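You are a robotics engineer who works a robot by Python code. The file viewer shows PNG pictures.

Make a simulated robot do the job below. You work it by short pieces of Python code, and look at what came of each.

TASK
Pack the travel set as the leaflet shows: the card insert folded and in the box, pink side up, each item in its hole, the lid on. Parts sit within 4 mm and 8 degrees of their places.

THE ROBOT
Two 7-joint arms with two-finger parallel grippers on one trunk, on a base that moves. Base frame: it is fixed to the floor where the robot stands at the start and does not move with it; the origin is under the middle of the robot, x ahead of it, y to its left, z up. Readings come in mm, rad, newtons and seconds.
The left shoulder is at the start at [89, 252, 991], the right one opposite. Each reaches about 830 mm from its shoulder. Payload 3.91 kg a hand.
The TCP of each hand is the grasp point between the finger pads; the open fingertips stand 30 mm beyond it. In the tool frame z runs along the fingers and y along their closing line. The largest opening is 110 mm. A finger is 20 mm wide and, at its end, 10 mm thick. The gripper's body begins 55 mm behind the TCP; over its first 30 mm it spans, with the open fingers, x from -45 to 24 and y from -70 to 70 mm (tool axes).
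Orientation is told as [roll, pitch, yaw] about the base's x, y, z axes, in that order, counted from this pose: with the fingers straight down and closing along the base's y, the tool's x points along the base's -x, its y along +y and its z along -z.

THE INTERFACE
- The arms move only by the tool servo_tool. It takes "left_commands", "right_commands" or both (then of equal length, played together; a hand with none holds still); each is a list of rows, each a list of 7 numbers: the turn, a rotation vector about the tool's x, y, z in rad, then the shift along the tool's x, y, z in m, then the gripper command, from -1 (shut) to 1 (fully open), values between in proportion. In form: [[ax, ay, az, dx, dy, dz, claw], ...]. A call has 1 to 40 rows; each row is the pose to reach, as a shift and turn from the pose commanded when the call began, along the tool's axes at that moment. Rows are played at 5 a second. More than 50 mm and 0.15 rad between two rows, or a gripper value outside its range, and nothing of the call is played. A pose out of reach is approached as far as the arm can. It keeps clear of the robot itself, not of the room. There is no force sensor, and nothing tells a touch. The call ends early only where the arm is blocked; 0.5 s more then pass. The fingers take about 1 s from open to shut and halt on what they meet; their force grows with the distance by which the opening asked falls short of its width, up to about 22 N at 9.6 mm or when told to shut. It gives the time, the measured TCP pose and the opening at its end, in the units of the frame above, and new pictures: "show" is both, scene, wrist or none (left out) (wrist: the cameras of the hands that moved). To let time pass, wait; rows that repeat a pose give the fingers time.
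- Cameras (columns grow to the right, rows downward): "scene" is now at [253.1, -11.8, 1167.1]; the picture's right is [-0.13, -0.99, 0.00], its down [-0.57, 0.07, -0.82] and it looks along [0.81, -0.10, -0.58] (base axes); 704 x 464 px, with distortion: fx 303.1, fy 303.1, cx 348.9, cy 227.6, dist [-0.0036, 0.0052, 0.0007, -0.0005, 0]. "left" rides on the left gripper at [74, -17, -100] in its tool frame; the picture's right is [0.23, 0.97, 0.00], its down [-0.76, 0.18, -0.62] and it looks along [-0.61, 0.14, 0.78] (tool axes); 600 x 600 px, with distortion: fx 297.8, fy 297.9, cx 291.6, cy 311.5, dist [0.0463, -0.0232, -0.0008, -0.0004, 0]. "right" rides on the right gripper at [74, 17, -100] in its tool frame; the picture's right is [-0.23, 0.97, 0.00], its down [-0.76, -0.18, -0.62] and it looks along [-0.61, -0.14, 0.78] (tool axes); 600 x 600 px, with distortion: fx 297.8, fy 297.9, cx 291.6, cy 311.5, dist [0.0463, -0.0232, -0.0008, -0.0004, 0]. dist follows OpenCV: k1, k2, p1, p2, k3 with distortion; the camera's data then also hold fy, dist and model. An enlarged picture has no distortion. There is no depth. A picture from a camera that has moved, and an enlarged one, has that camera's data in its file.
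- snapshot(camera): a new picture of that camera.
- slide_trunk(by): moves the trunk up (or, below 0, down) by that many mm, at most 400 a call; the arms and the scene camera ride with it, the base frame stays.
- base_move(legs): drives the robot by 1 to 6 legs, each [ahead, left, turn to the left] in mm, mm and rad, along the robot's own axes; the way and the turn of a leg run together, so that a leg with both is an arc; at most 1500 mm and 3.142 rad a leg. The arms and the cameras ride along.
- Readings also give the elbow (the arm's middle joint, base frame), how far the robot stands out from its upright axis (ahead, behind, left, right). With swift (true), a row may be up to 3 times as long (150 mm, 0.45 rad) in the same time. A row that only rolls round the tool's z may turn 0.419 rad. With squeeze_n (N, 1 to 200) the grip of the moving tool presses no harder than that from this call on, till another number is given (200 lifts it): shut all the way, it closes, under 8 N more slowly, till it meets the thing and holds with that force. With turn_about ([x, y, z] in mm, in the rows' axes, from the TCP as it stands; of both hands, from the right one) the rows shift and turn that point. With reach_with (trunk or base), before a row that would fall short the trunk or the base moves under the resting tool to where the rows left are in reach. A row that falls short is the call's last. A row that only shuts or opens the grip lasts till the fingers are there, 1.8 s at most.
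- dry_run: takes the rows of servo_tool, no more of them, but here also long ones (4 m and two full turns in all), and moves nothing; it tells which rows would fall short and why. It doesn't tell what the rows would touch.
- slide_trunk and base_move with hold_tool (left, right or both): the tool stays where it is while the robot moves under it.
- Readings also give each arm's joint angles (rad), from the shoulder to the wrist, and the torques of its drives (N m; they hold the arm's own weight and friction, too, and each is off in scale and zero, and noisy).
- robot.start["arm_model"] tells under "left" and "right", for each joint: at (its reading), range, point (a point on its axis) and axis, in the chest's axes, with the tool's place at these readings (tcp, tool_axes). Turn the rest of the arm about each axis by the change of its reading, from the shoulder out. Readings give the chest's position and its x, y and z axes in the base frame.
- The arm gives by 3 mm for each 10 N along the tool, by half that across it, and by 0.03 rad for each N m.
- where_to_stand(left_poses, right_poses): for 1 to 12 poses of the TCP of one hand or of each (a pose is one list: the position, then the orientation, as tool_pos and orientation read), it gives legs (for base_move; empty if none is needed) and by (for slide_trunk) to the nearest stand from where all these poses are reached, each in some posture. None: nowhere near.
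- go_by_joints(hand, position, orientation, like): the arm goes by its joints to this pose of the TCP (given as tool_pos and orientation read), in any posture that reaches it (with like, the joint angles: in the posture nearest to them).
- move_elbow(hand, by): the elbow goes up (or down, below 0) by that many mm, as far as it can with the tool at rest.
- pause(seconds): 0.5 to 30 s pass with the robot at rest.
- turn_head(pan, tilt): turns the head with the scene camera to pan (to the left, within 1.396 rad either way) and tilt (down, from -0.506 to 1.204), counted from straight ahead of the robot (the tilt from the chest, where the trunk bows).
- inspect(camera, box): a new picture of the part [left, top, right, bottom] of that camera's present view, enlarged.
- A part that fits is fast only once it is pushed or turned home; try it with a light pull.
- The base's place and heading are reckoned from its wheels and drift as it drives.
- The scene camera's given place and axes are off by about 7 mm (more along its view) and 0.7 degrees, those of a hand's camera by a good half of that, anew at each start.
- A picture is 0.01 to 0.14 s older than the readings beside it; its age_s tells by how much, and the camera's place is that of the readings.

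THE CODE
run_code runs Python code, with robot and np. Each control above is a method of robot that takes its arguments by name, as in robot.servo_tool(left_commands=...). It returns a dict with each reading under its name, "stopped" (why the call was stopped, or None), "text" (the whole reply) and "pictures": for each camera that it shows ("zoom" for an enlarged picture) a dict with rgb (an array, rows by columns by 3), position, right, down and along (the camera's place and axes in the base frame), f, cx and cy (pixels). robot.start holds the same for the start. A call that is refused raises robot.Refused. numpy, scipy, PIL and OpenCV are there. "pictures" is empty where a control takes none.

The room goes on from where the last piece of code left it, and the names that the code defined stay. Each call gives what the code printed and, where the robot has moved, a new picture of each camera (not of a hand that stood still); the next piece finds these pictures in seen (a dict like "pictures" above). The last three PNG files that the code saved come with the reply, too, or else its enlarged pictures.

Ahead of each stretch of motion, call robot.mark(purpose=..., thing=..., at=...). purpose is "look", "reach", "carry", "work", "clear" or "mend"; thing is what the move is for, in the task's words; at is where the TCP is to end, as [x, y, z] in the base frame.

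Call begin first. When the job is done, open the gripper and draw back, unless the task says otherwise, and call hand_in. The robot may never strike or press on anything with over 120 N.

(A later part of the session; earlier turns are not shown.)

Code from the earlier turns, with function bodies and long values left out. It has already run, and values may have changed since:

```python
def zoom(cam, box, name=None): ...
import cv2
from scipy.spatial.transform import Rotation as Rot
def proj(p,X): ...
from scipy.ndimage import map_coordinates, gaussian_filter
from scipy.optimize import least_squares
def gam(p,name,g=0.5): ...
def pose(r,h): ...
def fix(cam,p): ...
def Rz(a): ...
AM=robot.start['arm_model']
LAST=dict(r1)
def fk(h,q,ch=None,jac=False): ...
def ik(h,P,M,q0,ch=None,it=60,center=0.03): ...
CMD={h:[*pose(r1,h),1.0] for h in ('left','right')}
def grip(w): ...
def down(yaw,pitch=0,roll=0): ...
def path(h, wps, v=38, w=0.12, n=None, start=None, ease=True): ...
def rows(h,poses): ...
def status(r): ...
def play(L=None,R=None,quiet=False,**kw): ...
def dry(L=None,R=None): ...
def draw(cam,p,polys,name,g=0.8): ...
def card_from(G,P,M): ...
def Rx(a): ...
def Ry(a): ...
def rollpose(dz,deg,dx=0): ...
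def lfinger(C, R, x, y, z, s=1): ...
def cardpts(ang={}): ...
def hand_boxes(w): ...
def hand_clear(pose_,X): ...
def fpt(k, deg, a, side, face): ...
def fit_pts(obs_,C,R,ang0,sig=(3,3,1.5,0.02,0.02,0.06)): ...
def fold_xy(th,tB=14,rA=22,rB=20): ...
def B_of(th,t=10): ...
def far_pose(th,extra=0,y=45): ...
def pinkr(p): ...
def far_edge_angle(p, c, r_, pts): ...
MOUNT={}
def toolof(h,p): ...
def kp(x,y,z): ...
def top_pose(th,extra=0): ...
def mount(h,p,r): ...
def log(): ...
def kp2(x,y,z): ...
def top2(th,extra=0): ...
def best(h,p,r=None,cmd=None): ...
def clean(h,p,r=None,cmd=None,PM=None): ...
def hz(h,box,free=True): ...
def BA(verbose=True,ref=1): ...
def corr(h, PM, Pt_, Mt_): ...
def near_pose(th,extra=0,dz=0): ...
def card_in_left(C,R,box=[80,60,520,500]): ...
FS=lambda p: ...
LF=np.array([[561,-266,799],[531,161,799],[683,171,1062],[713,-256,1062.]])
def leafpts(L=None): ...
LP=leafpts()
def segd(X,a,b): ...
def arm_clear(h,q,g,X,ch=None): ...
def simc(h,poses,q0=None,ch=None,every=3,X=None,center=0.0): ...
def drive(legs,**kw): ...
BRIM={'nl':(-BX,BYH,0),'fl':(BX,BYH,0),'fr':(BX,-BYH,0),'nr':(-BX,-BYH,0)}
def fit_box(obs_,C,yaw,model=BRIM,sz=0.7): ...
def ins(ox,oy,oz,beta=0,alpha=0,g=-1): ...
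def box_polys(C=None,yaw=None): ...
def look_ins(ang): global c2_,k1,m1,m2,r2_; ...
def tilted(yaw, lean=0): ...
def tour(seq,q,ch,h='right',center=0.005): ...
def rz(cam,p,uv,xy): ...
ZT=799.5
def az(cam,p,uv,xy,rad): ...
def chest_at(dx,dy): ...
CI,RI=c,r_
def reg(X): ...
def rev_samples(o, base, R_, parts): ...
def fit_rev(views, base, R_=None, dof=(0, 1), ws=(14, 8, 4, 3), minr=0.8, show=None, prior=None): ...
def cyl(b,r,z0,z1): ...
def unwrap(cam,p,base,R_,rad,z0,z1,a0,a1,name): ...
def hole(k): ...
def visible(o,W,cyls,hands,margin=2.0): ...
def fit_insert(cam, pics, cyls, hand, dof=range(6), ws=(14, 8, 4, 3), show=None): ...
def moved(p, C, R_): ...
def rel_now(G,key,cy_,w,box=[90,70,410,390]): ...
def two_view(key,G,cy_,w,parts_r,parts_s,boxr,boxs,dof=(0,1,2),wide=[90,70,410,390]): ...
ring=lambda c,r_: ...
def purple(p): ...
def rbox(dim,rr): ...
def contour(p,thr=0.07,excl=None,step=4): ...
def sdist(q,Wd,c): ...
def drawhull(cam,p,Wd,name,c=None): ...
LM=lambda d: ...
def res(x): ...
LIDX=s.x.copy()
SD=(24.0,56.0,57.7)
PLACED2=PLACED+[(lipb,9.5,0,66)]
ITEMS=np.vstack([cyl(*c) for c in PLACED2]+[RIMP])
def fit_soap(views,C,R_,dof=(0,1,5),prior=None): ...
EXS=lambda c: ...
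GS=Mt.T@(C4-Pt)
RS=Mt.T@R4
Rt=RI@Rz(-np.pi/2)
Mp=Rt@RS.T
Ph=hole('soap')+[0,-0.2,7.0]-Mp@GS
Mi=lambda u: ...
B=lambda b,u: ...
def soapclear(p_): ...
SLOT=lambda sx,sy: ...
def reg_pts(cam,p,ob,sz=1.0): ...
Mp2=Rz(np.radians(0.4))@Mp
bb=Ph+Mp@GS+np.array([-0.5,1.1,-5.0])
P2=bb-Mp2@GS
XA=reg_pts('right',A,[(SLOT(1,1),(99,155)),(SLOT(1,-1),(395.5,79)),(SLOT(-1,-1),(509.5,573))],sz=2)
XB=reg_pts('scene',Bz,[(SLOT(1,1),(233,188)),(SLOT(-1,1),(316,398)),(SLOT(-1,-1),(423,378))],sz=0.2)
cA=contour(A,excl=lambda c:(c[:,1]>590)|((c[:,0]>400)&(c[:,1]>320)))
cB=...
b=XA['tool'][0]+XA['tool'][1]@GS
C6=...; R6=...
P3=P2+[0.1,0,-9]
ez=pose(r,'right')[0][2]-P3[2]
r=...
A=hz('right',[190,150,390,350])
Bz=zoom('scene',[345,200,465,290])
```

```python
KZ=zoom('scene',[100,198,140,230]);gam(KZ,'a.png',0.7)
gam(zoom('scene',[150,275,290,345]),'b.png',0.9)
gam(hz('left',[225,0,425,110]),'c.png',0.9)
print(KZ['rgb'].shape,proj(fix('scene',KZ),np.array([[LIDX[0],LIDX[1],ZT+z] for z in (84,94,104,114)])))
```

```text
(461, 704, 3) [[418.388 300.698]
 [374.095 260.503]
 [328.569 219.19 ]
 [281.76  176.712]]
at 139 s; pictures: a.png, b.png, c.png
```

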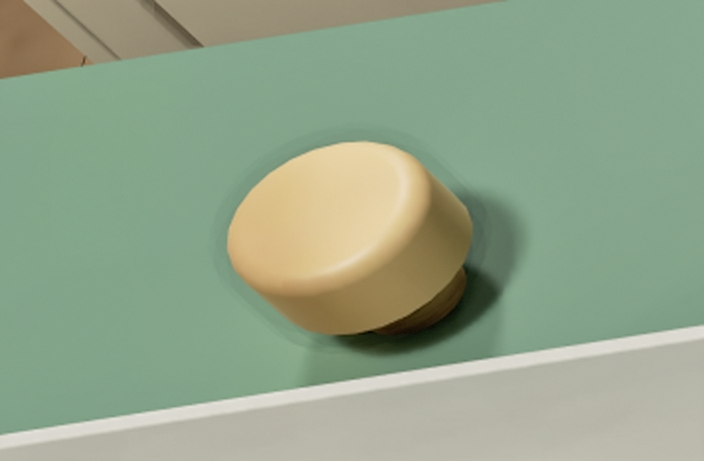

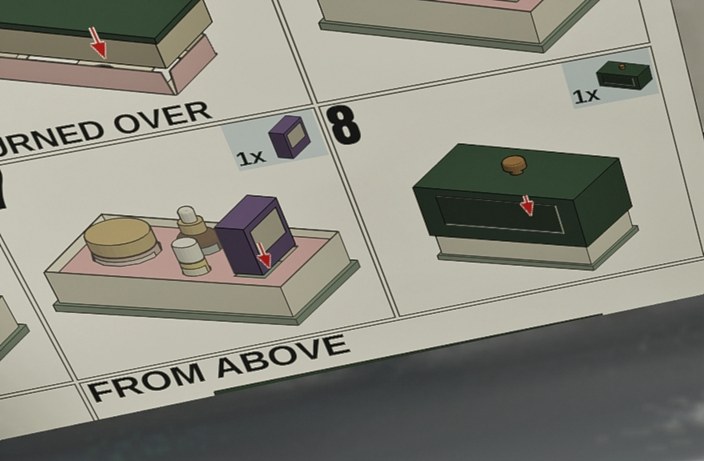

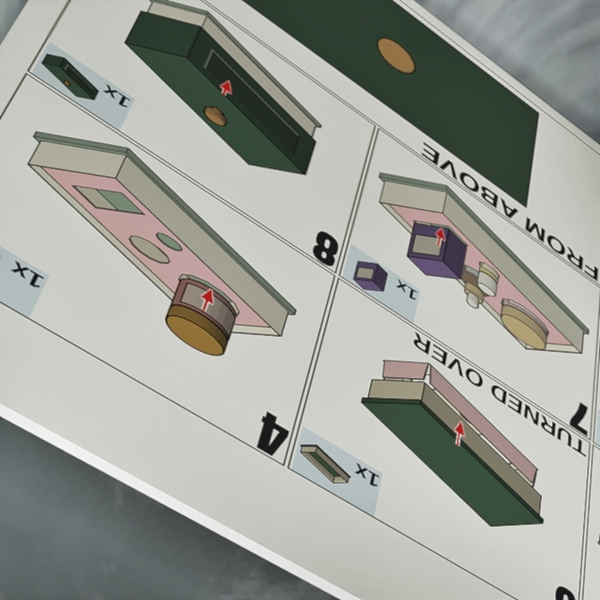

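```python
def wood(p):
    a=gaussian_filter(p['rgb'].astype(float),(0.8,0.8,0))+6
    return (a[...,0]-a[...,1])/(a[...,0]+a[...,1])
F=wood(KZ);m=(F>0.0).astype(np.uint8);m[:125]=0;m[340:]=0;m[:,:200]=0;m[:,500:]=0
cs_,_=cv2.findContours(m,cv2.RETR_EXTERNAL,cv2.CHAIN_APPROX_NONE);ck=max(cs_,key=len)[:,0].astype(float)[::4]
ck=ck[~((ck[:,0]>365)&(ck[:,1]>260))]
def knob(r,z0,z1,rr):
    a=np.linspace(0,2*np.pi,60,endpoint=False);out=[]
    for t in np.linspace(0,np.pi/2,5):
        for z,s_ in ((z1-rr,1),(z0+rr,-1)):
            R_=r-rr+rr*np.cos(t);out.append(np.c_[R_*np.cos(a),R_*np.sin(a),np.full(60,z+s_*rr*np.sin(t))])
    return np.vstack(out)
qk=fix('scene',KZ);LC=np.array([LIDX[0],LIDX[1],ZT])
def res(x): return np.r_[sdist(qk,LC+[x[4],x[5],0]+knob(*x[:4]),ck)/qk['f']*750,x[4]/0.5,x[5]/0.5,(x[3]-2)/2]
s=least_squares(res,[13,93,105,2,0,0],loss='cauchy',f_scale=0.3);print(s.x,np.median(np.abs(s.fun)));KN=s.x[:4]
drawhull('scene',KZ,LC+[s.x[4],s.x[5],0]+knob(*KN),'a.png',ck)
print(np.round(AM['left']['range'],2));print(LF, LAST['left_joint angles'])
P_,M_,J,ps_=fk('left',LAST['left_joint angles'],None,True);print(np.round(ps_))
print({k:v for k,v in LAST.items() if k not in('text',)})
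```

```text
[ 12.857  92.772 106.062   2.249   0.099  -0.101] 0.04607130654595317
[[-1.15  2.97]
 [-0.4   2.57]
 [-2.57  2.57]
 [ 0.03  2.51]
 [-2.86  2.86]
 [-2.01  2.01]
 [-3.    3.  ]]
[[ 561. -266.  799.]
 [ 531.  161.  799.]
 [ 683.  171. 1062.]
 [ 713. -256. 1062.]] [1.878, 0.564, -1.145, 1.826, -1.379, 2.004, -1.595]
[[ 333. -150. 1236.]
 [ 328.  -80. 1236.]
 [ 409.  -21. 1243.]
 [ 611.   95. 1271.]
 [ 666.   22. 1317.]
 [ 727. -158. 1405.]
 [ 727. -158. 1350.]]
{'stopped': None, 't': 139.4, 'left_tool_pos': [726.9, -157.3, 1214.2], 'left_orientation': [0.003, -0.002, 0.299], 'left_width': 59.6, 'left_joint angles': [1.878, 0.564, -1.145, 1.826, -1.379, 2.004, -1.595], 'left_joint torques': [18.51, -0.24, 7.9, -1.15, -0.14, -0.15, -0.31], 'left_elbow': [611.5, 95.2, 1274.0], 'right_tool_pos': [755.0, -532.7, 874.9], 'right_orientation': [-0.002, -0.356, -3.061], 'right_width': 23.6, 'right_joint angles': [1.511, 0.696, -1.698, 1.571, 1.621, -1.485, -2.281], 'right_joint torques': [15.96, 3.17, 5.04, 1.31, 0.07, -0.34, -0.17], 'right_elbow': [634.6, -753.8, 1155.4], 'trunk travel left (down, up)': [-489.0, 25.0], 'robot x, y, heading': [324.3, -334.1, 0.067], 'stands out': [552.0, 280.0, 480.0, 514.0], 'chest position': [326.7, -333.1, 1241.0], 'chest axes': [[0.9709, 0.0683, -0.2294], [-0.0702, 0.9975, 0.0], [0.2288, 0.0161, 0.9733]], 'head pan, tilt': [-0.201, 1.0], 'pictures': {'scene': {'position': array([ 309.2, -468.2, 1167. ]), 'right': array([-0.051, -0.999, -0.001]), 'down': array([-0.576,  0.03 , -0.817]), 'along': array([ 0.816, -0.041, -0.577]), 'f': 303.1, 'cx': 348.9, 'cy': 227.6, 'fy': 303.1, 'dist': array([-0.004,  0.005,  0.001, -0.001,  0.   ]), 'model': 'radial', 'age_s': 0.089, 'rgb': array([[[ 49,  78,  86],
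        [ 48,  78,  85],
        [ 48,  78,  85],
        ...,
        [148, 148, 135],
        [151, 150, 137],
        [151, 150, 136]],

       [[ 48,  78,  86],
        [ 49,  79,  86],
        [ 49,  79,  86],
        ...,
        [147, 146, 133],
        [149, 148, 135],
        [149, 147, 135]],

       [[ 47,  77,  85],
        [ 49,  79,  86],
        [ 50,  79,  86],
        ...,
        [147, 146, 133],
        [148, 146, 133],
        [148, 145, 133]],

       ...,

       [[132,  98,  63],
        [134, 101,  65],
        [136, 104,  68],
        ...,
        [ 96,  73,  53],
        [ 99,  76,  55],
        [105,  81,  60]],

       [[133, 100,  65],
        [135, 103,  67],
        [138, 107,  71],
        ...,
        [ 95,  73,  54],
        [ 98,  76,  56],
        [101,  78,  57]],

       [[134, 102,  68],
        [137, 105,  71],
        [139, 109,  73],
        ...,
        [ 96,  74,  55],
        [ 95,  71,  52],
        [ 98,  74,  54]]], shape=(464, 704, 3), dtype=uint8)}}, "left joints allow a turn about the tool's z of": [1.396, -4.712], "right joints allow a turn about the tool's z of": [5.236, -0.698]}
at 139 s; pictures: a.png
```

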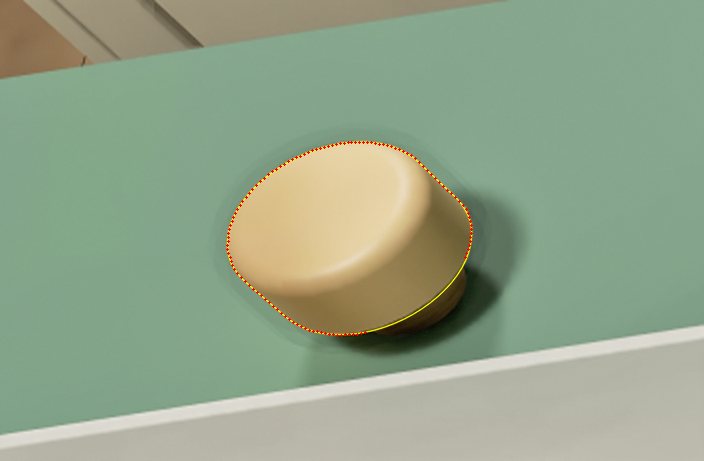

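```python
def family(h,P_,M_,q0,ch=None,n=60,step=0.04):
    q,e,ea,ps=ik(h,P_,M_,q0,ch,it=80,center=0.01);rg=np.array(AM[h]['range']);out=[]
    if e>2 or ea>0.02: print('no ik',e,ea,np.round(q,2));return out
    for sg in (1,-1):
        qq=q.copy();prev=None;seq=[]
        for k in range(n):
            p,m,J,ps=fk(h,qq,ch,True);nv=np.linalg.svd(J)[2][-1]
            if prev is None: nv=nv*np.sign(nv[2])*sg
            elif nv@prev<0: nv=-nv
            prev=nv;qq,e,ea,ps=ik(h,P_,M_,qq+nv*step,ch,it=4,center=0)
            if e>1 or ea>0.01 or (qq<=rg[:,0]+1e-3).any() or (qq>=rg[:,1]-1e-3).any(): break
            seq.append((qq.copy(),ps[3]))
        out=seq[::-1]+out if sg==1 else out+seq
    return out
qL=np.array(LAST['left_joint angles'])
for yaw in (4.2,184.2):
    for nm,P_ in (('lid',[852.5,74.5,915]),('box',[743,-476,923]),('box high',[743,-476,1020])):
        q0=qL.copy();q0[6]=-2.0 if yaw<90 else 0.5
        print(yaw,nm)
        for qq,e in family('left',np.array(P_,float),tilted(yaw),q0)[::7]: print('   ',np.round(qq,2),np.round(e),np.round(arm_clear('left',qq,grip(30),LP)))
```

```text
4.2 lid
    [ 1.02  0.48 -0.38  1.2  -2.51  1.85 -2.99] [ 550.   80. 1044.] [-57.  63.]
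    [ 1.07  0.57 -0.56  1.2  -2.35  1.78 -2.91] [ 548.  101. 1062.] [-48.  63.]
    [ 1.14  0.64 -0.74  1.2  -2.19  1.7  -2.84] [ 548.  119. 1082.] [-37.  63.]
    [ 1.23  0.7  -0.94  1.2  -2.05  1.62 -2.79] [ 549.  133. 1104.] [-25.  63.]
    [ 1.33  0.75 -1.14  1.2  -1.92  1.53 -2.75] [ 552.  143. 1127.] [-13.  63.]
    [ 1.44  0.78 -1.34  1.2  -1.8   1.45 -2.73] [ 556.  148. 1150.] [-1. 63.]
    [ 1.57  0.79 -1.58  1.2  -1.66  1.35 -2.71] [ 562.  151. 1176.] [13. 63.]
    [ 1.68  0.78 -1.79  1.2  -1.54  1.26 -2.71] [ 568.  149. 1199.] [25. 63.]
    [ 1.79  0.75 -1.99  1.2  -1.42  1.17 -2.72] [ 575.  145. 1221.] [35. 63.]
    [ 1.89  0.71 -2.19  1.2  -1.28  1.08 -2.74] [ 583.  136. 1243.] [45. 63.]
    [ 1.97  0.65 -2.38  1.2  -1.13  0.99 -2.78] [ 592.  124. 1263.] [54. 63.]
    [ 2.04  0.58 -2.56  1.2  -0.96  0.91 -2.84] [ 601.  108. 1281.] [61. 63.]
4.2 box
    [ 1.16 -0.39 -1.07  1.03 -2.49  1.79 -1.98] [ 584. -215. 1069.] [ 20. 150.]
    [ 1.25 -0.35 -1.22  1.03 -2.3   1.72 -1.91] [ 601. -203. 1087.] [ 14. 150.]
    [ 1.35 -0.33 -1.36  1.03 -2.12  1.64 -1.84] [ 615. -195. 1109.] [ 12. 150.]
    [ 1.45 -0.31 -1.52  1.03 -1.94  1.54 -1.79] [ 626. -191. 1133.] [ 17. 150.]
    [ 1.56 -0.32 -1.67  1.03 -1.76  1.44 -1.76] [ 634. -191. 1160.] [ 29. 150.]
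    [ 1.68 -0.34 -1.84  1.03 -1.55  1.31 -1.75] [ 639. -196. 1191.] [ 47. 150.]
    [ 1.78 -0.37 -1.99  1.03 -1.37  1.21 -1.77] [ 638. -205. 1217.] [ 63. 150.]
4.2 box high
    [ 1.34 -0.39 -1.04  1.12 -2.31  1.94 -1.89] [ 611. -213. 1117.] [ 28. 150.]
    [ 1.44 -0.35 -1.18  1.12 -2.12  1.85 -1.82] [ 625. -200. 1139.] [ 29. 150.]
    [ 1.54 -0.32 -1.32  1.12 -1.94  1.75 -1.76] [ 636. -190. 1165.] [ 41. 150.]
    [ 1.65 -0.3  -1.47  1.12 -1.76  1.64 -1.73] [ 643. -184. 1194.] [ 62. 150.]
    [ 1.77 -0.29 -1.61  1.12 -1.59  1.53 -1.72] [ 646. -183. 1224.] [ 88. 150.]
    [ 1.89 -0.31 -1.78  1.12 -1.39  1.4  -1.73] [ 644. -187. 1258.] [117. 150.]
    [ 2.   -0.34 -1.92  1.12 -1.21  1.29 -1.76] [ 638. -196. 1286.] [135. 150.]
    [ 2.1  -0.38 -2.06  1.12 -1.02  1.19 -1.81] [ 628. -208. 1311.] [150. 150.]
184.2 lid
    [ 0.97  0.31 -0.09  1.2  -2.84  1.94 -0.03] [ 558.   34. 1022.] [-66. 118.]
    [ 0.99  0.4  -0.24  1.2  -2.66  1.89  0.07] [ 553.   60. 1032.] [-62. 118.]
    [ 1.02  0.5  -0.41  1.2  -2.48  1.84  0.16] [ 549.   83. 1047.] [-56. 118.]
    [ 1.08  0.58 -0.58  1.2  -2.32  1.77  0.24] [ 548.  104. 1065.] [-47. 118.]
    [ 1.15  0.65 -0.77  1.2  -2.17  1.69  0.31] [ 548.  121. 1085.] [-36. 118.]
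    [ 1.24  0.71 -0.97  1.2  -2.03  1.61  0.36] [ 550.  135. 1108.] [-23. 118.]
    [ 1.34  0.75 -1.17  1.2  -1.91  1.52  0.39] [ 553.  144. 1131.] [-11. 118.]
    [ 1.45  0.78 -1.37  1.2  -1.78  1.43  0.42] [ 557.  149. 1154.] [  1. 118.]
    [ 1.58  0.79 -1.61  1.2  -1.65  1.33  0.43] [ 563.  151. 1180.] [ 15. 118.]
    [ 1.7   0.77 -1.82  1.2  -1.52  1.24  0.43] [ 569.  149. 1202.] [ 26. 118.]
    [ 1.81  0.75 -2.02  1.2  -1.4   1.16  0.42] [ 576.  144. 1224.] [ 37. 118.]
    [ 1.9   0.7  -2.22  1.2  -1.26  1.07  0.4 ] [ 584.  134. 1246.] [ 46. 118.]
    [ 1.99  0.64 -2.41  1.2  -1.1   0.98  0.35] [ 593.  122. 1265.] [ 55. 118.]
184.2 box
    [ 1.15 -0.4  -1.06  1.03 -2.5   1.8   1.15] [ 584. -215. 1068.] [ 21. 150.]
    [ 1.25 -0.36 -1.21  1.03 -2.31  1.73  1.23] [ 600. -204. 1086.] [ 14. 150.]
    [ 1.35 -0.33 -1.36  1.03 -2.13  1.64  1.3 ] [ 614. -195. 1107.] [ 12. 150.]
    [ 1.45 -0.31 -1.51  1.03 -1.95  1.55  1.35] [ 626. -191. 1132.] [ 17. 150.]
    [ 1.55 -0.32 -1.66  1.03 -1.77  1.44  1.38] [ 634. -191. 1158.] [ 29. 150.]
    [ 1.67 -0.34 -1.84  1.03 -1.56  1.32  1.39] [ 639. -196. 1189.] [ 46. 150.]
    [ 1.77 -0.37 -1.98  1.03 -1.38  1.21  1.38] [ 638. -204. 1216.] [ 62. 150.]
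184.2 box high
    [ 1.34 -0.39 -1.04  1.12 -2.31  1.94  1.26] [ 611. -213. 1117.] [ 28. 150.]
    [ 1.44 -0.35 -1.18  1.12 -2.12  1.85  1.33] [ 625. -200. 1139.] [ 29. 150.]
    [ 1.54 -0.32 -1.32  1.12 -1.94  1.75  1.38] [ 636. -190. 1165.] [ 41. 150.]
    [ 1.65 -0.3  -1.47  1.12 -1.76  1.64  1.41] [ 643. -184. 1194.] [ 62. 150.]
    [ 1.77 -0.29 -1.61  1.12 -1.59  1.53  1.42] [ 646. -183. 1224.] [ 88. 150.]
    [ 1.89 -0.31 -1.78  1.12 -1.39  1.4   1.41] [ 644. -187. 1258.] [117. 150.]
    [ 2.   -0.34 -1.92  1.12 -1.21  1.29  1.38] [ 638. -196. 1286.] [135. 150.]
    [ 2.1  -0.38 -2.06  1.12 -1.02  1.19  1.33] [ 628. -208. 1311.] [150. 150.]
at 139 s; pictures: none, as the robot has not moved
```

```python
ML=tilted(4.2);Mb=down(0.080)
wp=[([852.5,74.5,1080],ML,grip(50)),([852.5,74.5,915],ML,grip(40)),([856,60,960],ML,-1),([865,-250,1010],ML,-1),([800,-430,1020],Mb,-1),([743,-476,1015],Mb,-1),([743,-476,918],Mb,-1)]
ps=path('left',wp,n=40)
r=robot.dry_run(left_commands=rows('left',ps));print(r['text']);print([k for k in r])
P0,M0,_=CMD['right'];Mr=tilted(100,30)
wr=[(P0+[2,0,34],M0,grip(34)),(P0+[12,-40,75],tilted(168,22),grip(50)),([795,-700,975],Mr,grip(80))]
pr=path('right',wr,start=[P0,M0,grip(34)],v=32,w=0.13);print(len(pr));simc('right',pr);dry(R=pr)
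SOAPP=np.r_[hole('soap')[:2]+[0,1],807.6];ITEMS2=np.vstack([ITEMS,SOAPP+rbox(SD,3.45)[::5]@Rt.T])
print([round(float(hand_clear(p_,ITEMS2)),1) for p_ in pr])
Rc_=Mr@MOUNT['right'][1];cam=dict(position=np.array([795,-700,975.])+Mr@MOUNT['right'][0],right=Rc_[:,0],down=Rc_[:,1],along=Rc_[:,2],f=297.8,cx=291.6,cy=311.5)
print(proj(cam,np.array([CI+RI@[sx*54,sy*100,z] for z in(-32,6,52) for sx,sy in((-1,-1),(1,-1),(1,1))])))
```

```text
left hand would fall short: row 34, 35, 36, 37, 38, 39, 40 (row 34: the arm would meet the other arm; short by 7.0 mm and 0.0 rad; the last pose is in reach with the trunk moved by -50.0 mm; with reach_with the robot looks for a place from which the rows are in reach)
['stopped', 'text', 'left hand would fall short', 'pictures']
15
right 0 [ 756. -533.  884.] [ 1.53  0.71 -1.69  1.59  1.62 -1.5  -2.28] e 0.0 elb [ 638. -757. 1158.] clear [224. 212.]
right 3 [ 766. -565.  946.] [ 1.61  0.82 -1.63  1.62  1.75 -1.57 -2.13] e 0.0 elb [ 622. -790. 1187.] clear [273. 241.]
right 6 [ 776. -611.  962.] [ 1.6   0.96 -1.59  1.58  1.85 -1.53 -1.97] e 0.0 elb [ 592. -824. 1194.] clear [341. 298.]
right 9 [ 786. -653.  971.] [ 1.59  1.08 -1.56  1.54  1.94 -1.45 -1.78] e 0.0 elb [ 561. -850. 1198.] clear [399. 361.]
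right 12 [ 793. -689.  975.] [ 1.57  1.19 -1.54  1.52  2.01 -1.34 -1.58] e 0.0 elb [ 531. -870. 1202.] clear [443. 425.]
right 14 [ 795. -700.  975.] [ 1.56  1.23 -1.54  1.53  2.03 -1.29 -1.5 ] e 0.0 elb [ 521. -876. 1203.] clear [443. 434.]
dry: every row is in reach
[11.8, 15.5, 32.5, 49.9, 57.0, 65.8, 77.0, 88.3, 99.7, 112.0, 121.9, 132.4, 143.0, 151.2, 154.0]
[[371.966 187.746]
 [266.646 205.181]
 [288.594 289.318]
 [380.435 217.996]
 [269.817 235.675]
 [291.189 310.486]
 [391.886 258.893]
 [274.096 276.81 ]
 [294.545 337.862]]
at 139 s; pictures: scene
```

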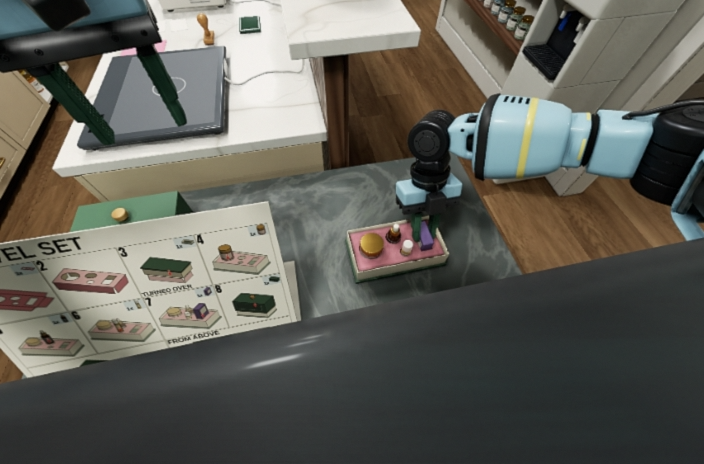

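```python
PRp=np.array([785,-705,980.])
wr=[(P0+[2,0,34],M0,grip(34)),(P0+[12,-40,75],tilted(168,22),grip(50)),(PRp,Mr,grip(105))]
pr=path('right',wr,start=[P0,M0,grip(34)],v=32,w=0.13)
robot.mark(purpose='clear',thing='soap',at=list(PRp))
r=play(R=[[P0,M0,grip(34)]],quiet=True)
r=play(R=pr)
RV=hz('right',[215,150,405,340]);gam(RV,'a.png',0.75)
ZV=zoom('scene',[340,203,460,293]);gam(ZV,'b.png',0.8)
ps=path('left',wp,n=40);dry(L=ps)
```

```text
left [ 726.8 -157.3 1214.2] rpy [0.003, -0.002, 0.299] w 59.6 err [ 0.2  1.3 -0.7] [0.001 0.001 0.   ] q [ 1.87  0.56 -1.15  1.82 -1.38  2.   -1.6 ] elb [609.7, 94.0, 1269.1]
right [ 784.2 -705.   980.4] rpy [-0.002, -0.524, 1.746] w 105.1 err [-0.8  0.   0.4] [ 0.001 -0.002 -0.   ] q [ 1.53  1.26 -1.51  1.57  2.02 -1.3  -1.49] elb [510.4, -879.9, 1204.0]
t 143.7 stopped None chest [326.6, -333.7, 1241.6]
dry: every row is in reach
at 144 s; pictures: scene, right, a.png, b.png
```

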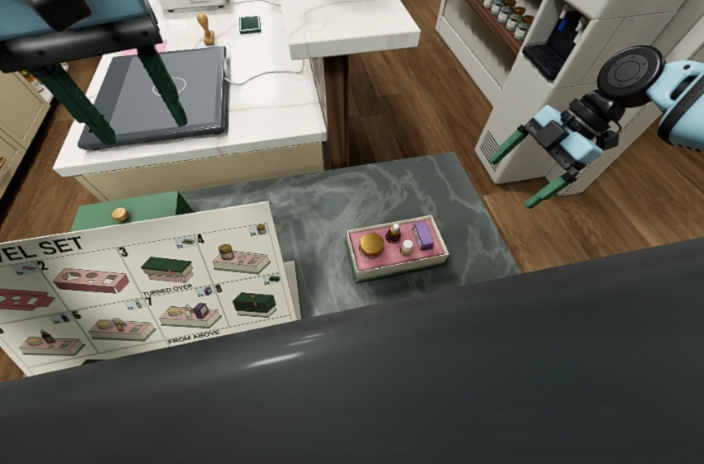

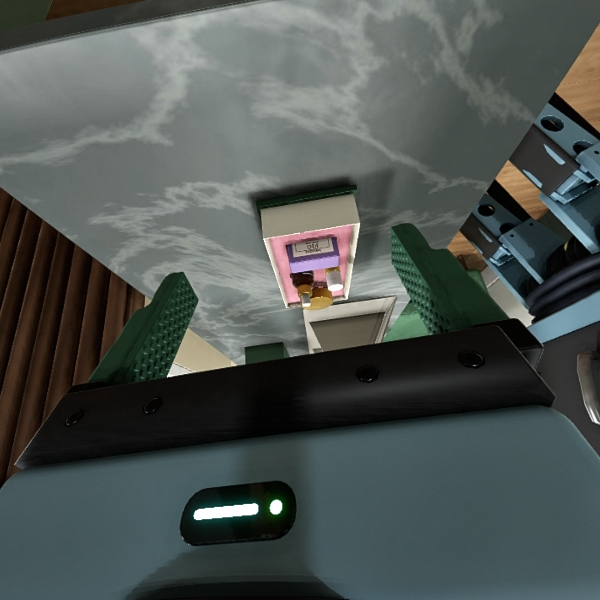

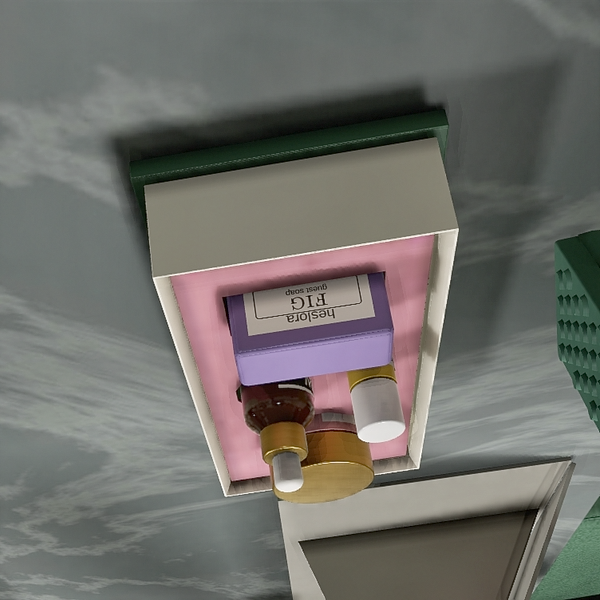

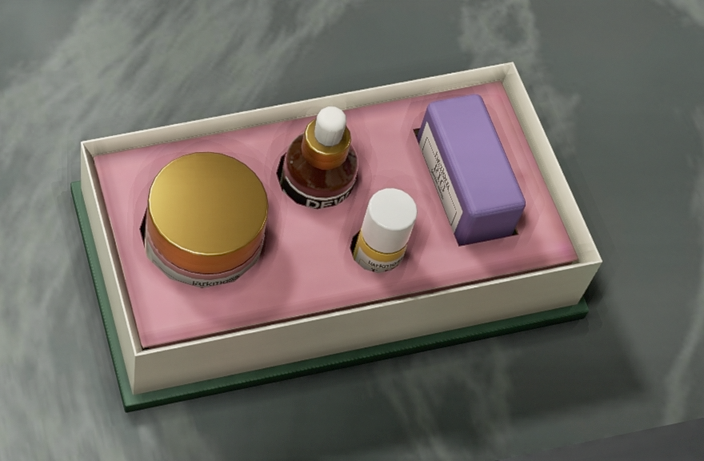

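```python
print(BRIM)
hx,hy=49.93,95.95
obS=[('scene',ZV,(hx,hy,0),(80,143)),('scene',ZV,(hx,-hy,0),(513,62)),('scene',ZV,(-hx,-hy,0),(602,263)),('scene',ZV,(-hx,hy,0),(135,354))]
obR=[('right',RV,(hx,-hy,0),(153,277)),('right',RV,(-hx,-hy,0),(459,229)),('right',RV,(-hx,hy,0),(419,468)),('right',RV,(hx,hy,0),(225,497))]
B0=np.array([743.2,-476.2,845.2])
BS,yS=fit_box(obS,B0,0.080,sz=0.1);BR_,yR=fit_box(obR,B0,0.080,sz=1.0);print(BS,yS,BR_,yR)
def circ(b,r,z): return [b+[r*np.cos(a),r*np.sin(a),z] for a in np.linspace(0,2*np.pi,40,endpoint=False)]
for cam,p,nm,d in (('scene',ZV,'a.png',BS-B0),('right',RV,'b.png',BR_-B0)):
    po=[(circ(b+d,r_,z1),(0,255,255)) for b,r_,z0,z1 in PLACED2]
    po+=[([SOAPP+d+Rt@[sx*12,sy*28,57.7] for sx,sy in((1,1),(1,-1),(-1,-1),(-1,1))],(255,255,0))]
    po+=[([B0+d+Rz(0.08)@[sx*54,sy*100,-37.6] for sx,sy in((1,1),(1,-1),(-1,-1),(-1,1))],(255,0,0))]
    draw(cam,p,po,nm)
# joint path for the left arm
Ph1=np.array([852.5,74.5,1050.])
fam=family('left',Ph1,ML,[1.9,0.7,-2.0,1.3,-1.3,1.2,-2.7])
for qq,e in fam[::6]: print(np.round(qq,2),np.round(e),np.round(arm_clear('left',qq,grip(60),LP)))
```

```text
{'nl': (-49.93, 95.95, 0), 'fl': (49.93, 95.95, 0), 'fr': (49.93, -95.95, 0), 'nr': (-49.93, -95.95, 0)}
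box shift [-0.497  0.149  0.001 -0.372] res mm [ 0.4 -0.5 -0.   0.2 -0.2 -0.3 -0.2  0.6  0. ]
box shift [-0.897 -0.476  0.062  0.043] res mm [ 0.   0.1 -0.  -0.1 -0.   0.2  0.1 -0.2  0. ]
[ 742.703 -476.051  845.201] 0.07628483857938267 [ 742.303 -476.676  845.262] 0.080427183314787
[ 1.3   0.64 -0.63  1.3  -2.17  2.   -2.82] [ 569.  122. 1126.] [36. 92.]
[ 1.37  0.71 -0.78  1.3  -2.05  1.93 -2.77] [ 565.  136. 1145.] [49. 92.]
[ 1.45  0.76 -0.95  1.3  -1.93  1.85 -2.73] [ 562.  147. 1165.] [63. 92.]
[ 1.54  0.8  -1.12  1.3  -1.82  1.77 -2.71] [ 559.  155. 1185.] [77. 92.]
[ 1.64  0.82 -1.29  1.3  -1.72  1.7  -2.69] [ 558.  160. 1206.] [90. 92.]
[ 1.74  0.84 -1.47  1.3  -1.62  1.62 -2.68] [ 557.  163. 1227.] [102.  92.]
[ 1.85  0.84 -1.65  1.3  -1.53  1.54 -2.68] [ 557.  163. 1247.] [114.  92.]
[ 1.97  0.82 -1.85  1.3  -1.41  1.45 -2.69] [ 557.  160. 1271.] [127.  92.]
[ 2.07  0.79 -2.03  1.3  -1.31  1.38 -2.71] [ 559.  155. 1292.] [136.  92.]
[ 2.16  0.76 -2.2   1.3  -1.21  1.3  -2.73] [ 561.  147. 1312.] [143.  92.]
[ 2.24  0.7  -2.36  1.3  -1.09  1.22 -2.77] [ 564.  136. 1332.] [143.  92.]
[ 2.31  0.64 -2.52  1.3  -0.96  1.14 -2.82] [ 568.  122. 1351.] [143.  92.]
at 144 s; pictures: a.png, b.png
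```

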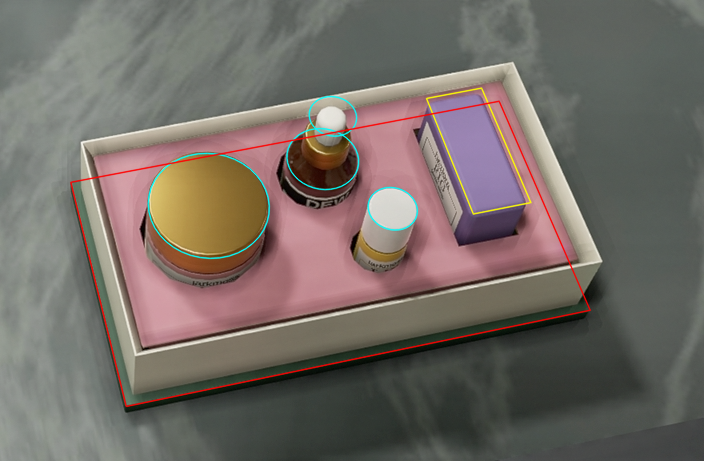

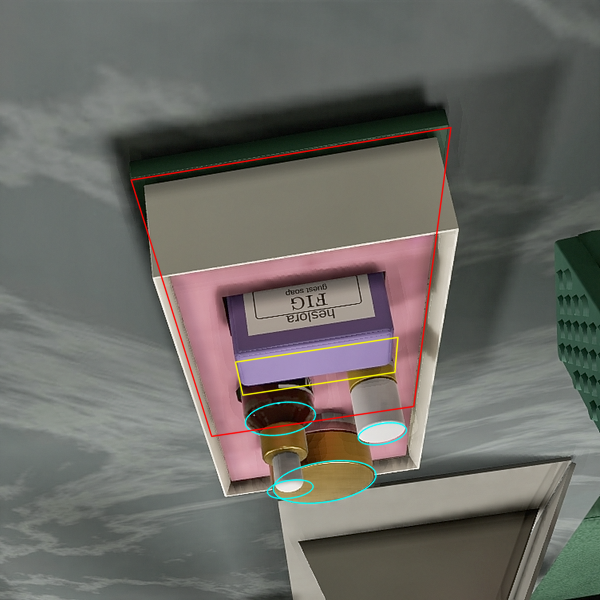

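```python
qL=np.array(LAST['left_joint angles'])
for z in (1050,1020):
    Ph1=np.array([852.5,74.5,z]);fam=family('left',Ph1,ML,[2.0,0.7,-2.0,1.3,-1.3,1.2,-2.7])
    qt=min(fam,key=lambda a:abs(a[0][2]+2.15))[0];print(z,np.round(qt,2))
    for u in np.linspace(0,1,9):
        q=qL+(qt-qL)*u;P_,M_,J,ps_=fk('left',q,None,True);print('  ',np.round(P_),np.round(M_[:,2],2),np.round(ps_[3]),np.round(arm_clear('left',q,grip(60),LP)))
    print('  straight line',[round(float(hand_clear([CMD['left'][0]+(Ph1-CMD['left'][0])*u,ML,grip(60)],LP))) for u in np.linspace(0,1,9)])
    q,c=simc('left',path('left',[([852.5,74.5,915],ML,grip(44))],start=[Ph1,ML,grip(60)]),q0=qt,every=2)
```

```text
1050 [ 2.13  0.77 -2.15  1.3  -1.24  1.32 -2.72]
   [ 727. -158. 1214.] [-0.  0. -1.] [ 611.   94. 1271.] [138. 122.]
   [ 745. -151. 1192.] [-0.05 -0.   -1.  ] [ 606.  100. 1277.] [145. 103.]
   [ 764. -137. 1169.] [-0.08 -0.02 -1.  ] [ 601.  107. 1282.] [152.  89.]
   [ 783. -117. 1146.] [-0.1  -0.03 -0.99] [ 596.  113. 1287.] [158.  83.]
   [ 801.  -92. 1124.] [-0.1  -0.04 -0.99] [ 590.  120. 1292.] [164.  89.]
   [ 818.  -59. 1102.] [-0.09 -0.04 -0.99] [ 583.  127. 1296.] [156. 104.]
   [ 833.  -20. 1082.] [-0.07 -0.04 -1.  ] [ 576.  134. 1300.] [151. 114.]
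   [ 845.   24. 1065.] [-0.04 -0.03 -1.  ] [ 568.  142. 1303.] [147. 101.]
   [ 852.   74. 1050.] [ 0. -0. -1.] [ 560.  149. 1306.] [142.  92.]
  straight line [123, 106, 94, 88, 91, 101, 112, 99, 92]
left 0 [ 852.   74. 1042.] [ 2.12  0.77 -2.15  1.3  -1.24  1.31 -2.72] e 0.0 elb [ 562.  149. 1303.] clear [136.  86.]
left 2 [852.  74. 982.] [ 2.01  0.75 -2.17  1.27 -1.27  1.2  -2.72] e 0.0 elb [ 571.  146. 1276.] clear [93. 62.]
left 4 [852.  74. 923.] [ 1.9   0.72 -2.18  1.21 -1.28  1.1  -2.74] e 0.0 elb [ 581.  137. 1246.] clear [51. 62.]
left 5 [852.  74. 915.] [ 1.88  0.71 -2.18  1.2  -1.29  1.08 -2.74] e 0.0 elb [ 583.  136. 1242.] clear [45. 63.]
1020 [ 2.08  0.77 -2.15  1.29 -1.26  1.27 -2.72]
   [ 727. -158. 1214.] [-0.  0. -1.] [ 611.   94. 1271.] [138. 122.]
   [ 746. -152. 1189.] [-0.05 -0.01 -1.  ] [ 607.  100. 1275.] [143. 100.]
   [ 765. -139. 1163.] [-0.08 -0.03 -1.  ] [ 602.  107. 1278.] [148.  83.]
   [ 785. -120. 1136.] [-0.1  -0.04 -0.99] [ 597.  113. 1281.] [152.  78.]
   [ 803.  -94. 1110.] [-0.1  -0.05 -0.99] [ 591.  120. 1284.] [153.  86.]
   [ 820.  -61. 1084.] [-0.09 -0.06 -0.99] [ 585.  127. 1286.] [143. 105.]
   [ 834.  -22. 1060.] [-0.07 -0.05 -1.  ] [ 579.  134. 1289.] [137.  94.]
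   [ 845.   23. 1039.] [-0.04 -0.03 -1.  ] [ 572.  142. 1290.] [130.  81.]
   [ 852.   74. 1020.] [ 0. -0. -1.] [ 564.  149. 1292.] [119.  73.]
  straight line [123, 102, 87, 81, 85, 99, 91, 77, 73]
left 0 [ 852.   74. 1011.] [ 2.06  0.76 -2.15  1.29 -1.27  1.25 -2.72] e 0.0 elb [ 566.  149. 1288.] clear [113.  69.]
left 2 [852.  74. 950.] [ 1.95  0.74 -2.17  1.24 -1.29  1.15 -2.73] e 0.0 elb [ 576.  142. 1259.] clear [69. 62.]
left 4 [852.  74. 915.] [ 1.87  0.71 -2.17  1.2  -1.29  1.09 -2.74] e 0.0 elb [ 582.  136. 1241.] clear [44. 63.]
at 144 s; pictures: none, as the robot has not moved
```

```python
Ph1=np.array([852.5,74.5,1020.]);fam=family('left',Ph1,ML,[2.0,0.7,-2.0,1.3,-1.3,1.2,-2.7]);qt=min(fam,key=lambda a:abs(a[0][2]+2.2))[0]
robot.mark(purpose='reach',thing='lid',at=[852.5,74.5,915])
r=robot.go_by_joints(hand='left',position=[float(v) for v in Ph1],orientation=[0,0,float(np.radians(4.2))],like=[float(v) for v in qt])
LAST.update({k:v for k,v in r.items() if k!='pictures'});print(r['text'][:600])
CMD['left'][0],CMD['left'][1]=Ph1.copy(),ML.copy();status(r)
print(arm_clear('left',LAST['left_joint angles'],grip(60),LP))
LV=hz('left',[100,40,480,420]);gam(LV,'a.png',0.7)
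```

```text
t: 146.1
left_tool_pos: [852.7, 74.6, 1019.3]
left_orientation: [-0.001, -0.004, 0.076]
left_width: 59.6
left_joint angles: [2.068, 0.77, -2.135, 1.292, -1.271, 1.272, -2.716]
left_joint torques: [20.24, -2.14, 7.55, -2.2, -0.17, -0.22, -0.18]
left_elbow: [560.5, 147.6, 1291.0]
right_tool_pos: [784.1, -705.0, 980.4]
right_orientation: [-0.002, -0.524, 1.746]
right_width: 105.1
right_joint angles: [1.571, 1.262, -1.56, 1.566, 2.037, -1.288, -1.496]
right_joint torques: [12.39, 5.29, 5.66, 0.57, 0.29, -0.14, -0.13]
right_elbow: [513.9, -883.6, 1210.2]
trunk travel left (down, up): [-489.0, 25.0]
left [ 852.7   74.6 1019.3] rpy [-0.001, -0.004, 0.076] w 59.6 err [ 0.2  0.1 -0.7] [-0.001 -0.004  0.003] q [ 2.07  0.77 -2.13  1.29 -1.27  1.27 -2.72] elb [560.5, 147.6, 1291.0]
right [ 784.1 -705.   980.4] rpy [-0.002, -0.524, 1.746] w 105.1 err [-0.9  0.   0.4] [ 0.001 -0.002 -0.   ] q [ 1.57  1.26 -1.56  1.57  2.04 -1.29 -1.5 ] elb [513.9, -883.6, 1210.2]
t 146.1 stopped None chest [326.3, -333.7, 1242.0]
(np.float64(118.71256224775092), np.float64(72.6386770219009))
at 146 s; pictures: scene, left, a.png
```

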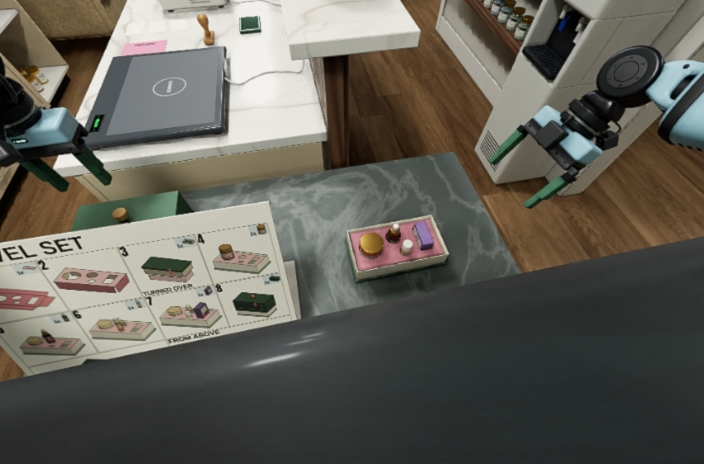

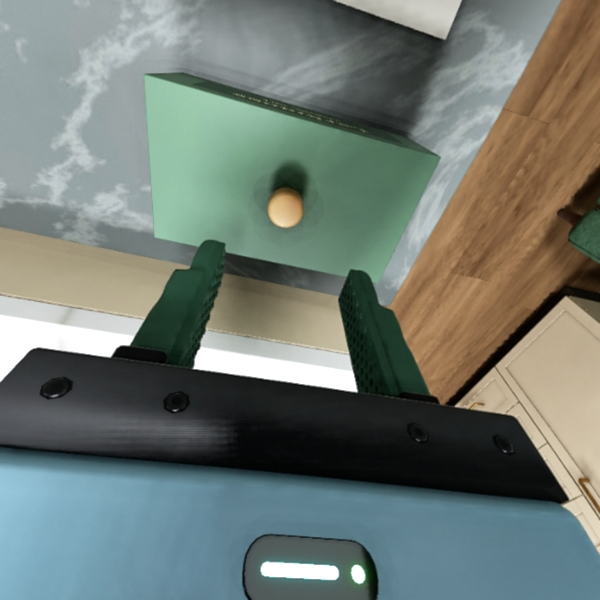

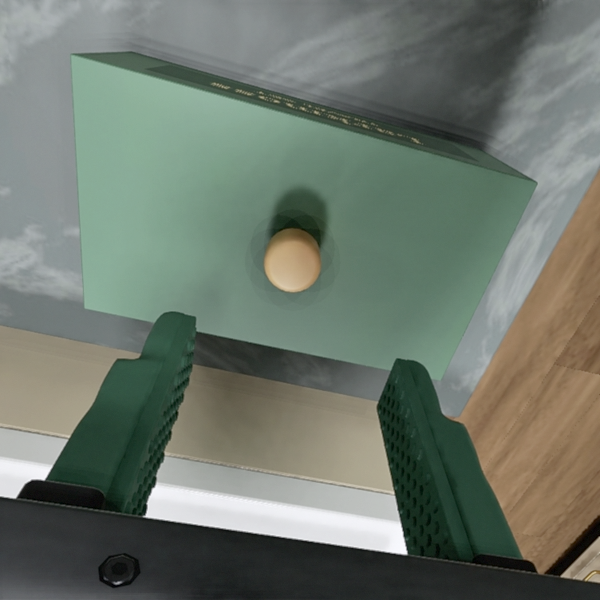

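```python
LD=np.array([108.0,200.0,84.0]);m=LM(LD)
ob=[('left',LV,m['tnr'],(71,54)),('left',LV,m['tfr'],(84.5,308)),('left',LV,m['tnl'],(537,183)),('left',LV,m['tfl'],(440,381)),('left',LV,m['bnr'],(131,51.5))]
LC2,yL=fit_box(ob,LC,0.073,sz=3);print(LC2,yL)
Pk=np.r_[LC2[:2],ZT+84+2.0+29.8+0.5*(LC2[2]-ZT)];ML=down(yL);print(Pk)
robot.mark(purpose='reach',thing='lid',at=list(Pk))
r=play(L=path('left',[(Pk+[0,0,35],ML,grip(48))],v=22))
print(arm_clear('left',LAST['left_joint angles'],grip(48),LP))
simc('left',path('left',[(Pk,ML,grip(42))]),every=1)
LV2=hz('left',[60,40,520,500]);gam(LV2,'a.png',0.7)
```

```text
box shift [ 0.816 -1.224  0.037  0.049] res mm [-0.   0.1 -0.   0.1  0.1  0.1 -0.1 -0.3  0.  -0.1  0. ]
[853.355  73.258 799.537] 0.0734859648401883
[853.355  73.258 915.319]
left [853.7  73.  949.8] rpy [0.001, -0.001, 0.075] w 47.6 err [ 0.3 -0.3 -0.5] [ 0.001 -0.001  0.002] q [ 1.92  0.74 -2.13  1.24 -1.31  1.16 -2.72] elb [575.3, 142.2, 1255.2]
right [ 784.2 -705.   980.5] rpy [-0.003, -0.524, 1.746] w 105.1 err [-0.8  0.   0.5] [ 0.001 -0.002 -0.001] q [ 1.57  1.26 -1.56  1.57  2.04 -1.29 -1.5 ] elb [513.9, -883.6, 1210.2]
t 147.8 stopped None chest [326.3, -333.7, 1242.0]
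(np.float64(67.63593925844202), np.float64(63.371348329747946))
left 0 [853.  73. 943.] [ 1.91  0.74 -2.13  1.23 -1.31  1.15 -2.72] e 0.0 elb [ 577.  142. 1252.] clear [62. 63.]
left 1 [853.  73. 923.] [ 1.87  0.72 -2.14  1.21 -1.31  1.12 -2.73] e 0.0 elb [ 580.  138. 1241.] clear [49. 63.]
left 2 [853.  73. 915.] [ 1.86  0.72 -2.14  1.19 -1.31  1.1  -2.73] e 0.0 elb [ 582.  137. 1237.] clear [43. 64.]
at 148 s; pictures: scene, left, a.png
```

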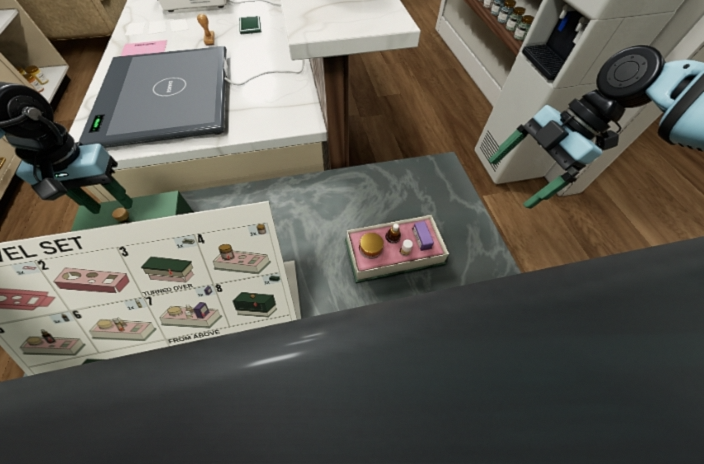

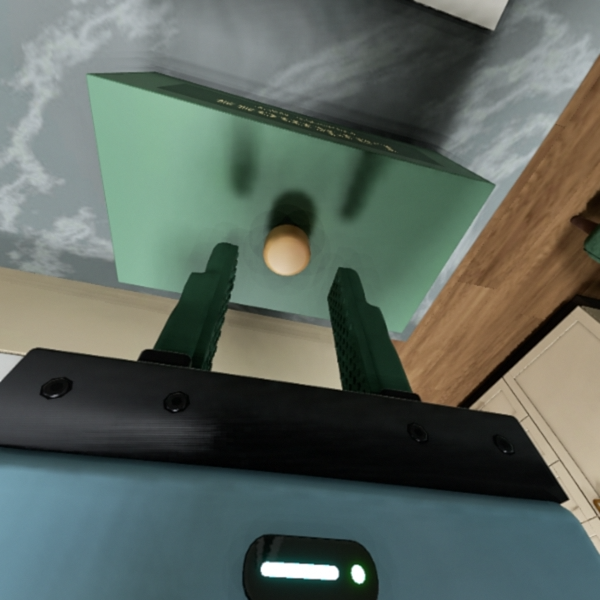

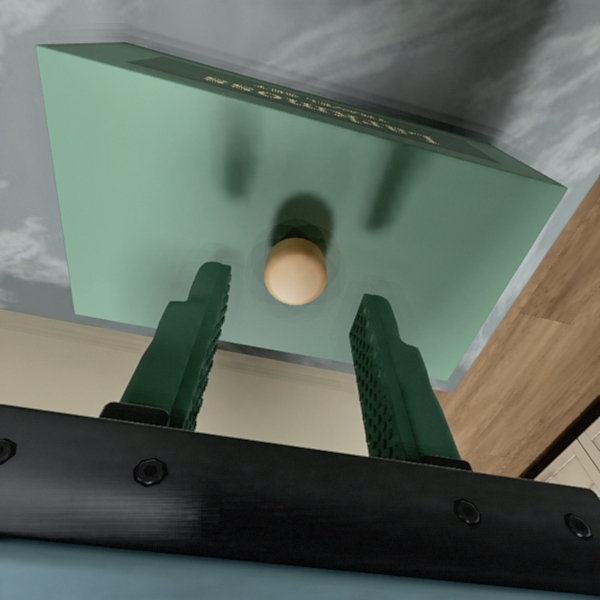

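```python
ob=[('left',LV2,m['tnr'],(35,45)),('left',LV2,m['tfr'],(74.5,314)),('left',LV2,m['tnl'],(568,188)),('left',LV2,m['tfl'],(448,381)),('left',LV2,m['bnr'],(125,42))]
LC3,yL3=fit_box(ob,LC2,yL,sz=3);print(LC3,yL3, LV2['tool'][0]-CMD['left'][0])
d=CMD['left'][0]-LV2['tool'][0]
Pk=np.r_[LC3[:2]+d[:2],LC3[2]+d[2]+84+2.0+29.8];print(Pk)
robot.mark(purpose='reach',thing='lid',at=list(Pk))
r=play(L=path('left',[(Pk,ML,grip(38))],v=12),quiet=True)
r=play(L=[[Pk,ML,-1]],squeeze_n=200)
print(arm_clear('left',LAST['left_joint angles'],grip(26),LP))
LV3=hz('left',[20,40,560,580]);gam(LV3,'a.png',0.7);gam(zoom('scene',[90,180,160,230]),'b.png',0.7)
```

```text
box shift [-0.621  0.484  0.226  0.082] res mm [ 0.3 -0.2  0.2  0.2  0.2 -0.  -0.4  0.  -0.6  0.2  0. ]
[852.734  73.742 799.763] 0.07430303602321592 [0.154 0.032 0.238]
[852.58   73.71  915.326]
left [852.9  74.1 914.6] rpy [-0.001, -0.001, 0.075] w 24.7 err [ 0.3  0.4 -0.7] [-0.001 -0.001  0.002] q [ 1.85  0.72 -2.13  1.2  -1.32  1.1  -2.73] elb [577.6, 137.4, 1237.7]
right [ 784.2 -705.   980.3] rpy [-0.002, -0.524, 1.746] w 105.1 err [-0.8  0.   0.3] [ 0.001 -0.002 -0.   ] q [ 1.57  1.26 -1.56  1.57  2.04 -1.29 -1.5 ] elb [513.9, -883.6, 1210.2]
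t 149.6 stopped None chest [326.4, -333.7, 1242.0]
(np.float64(42.56107578919146), np.float64(63.57493786944358))
at 150 s; pictures: scene, left, a.png, b.png
```

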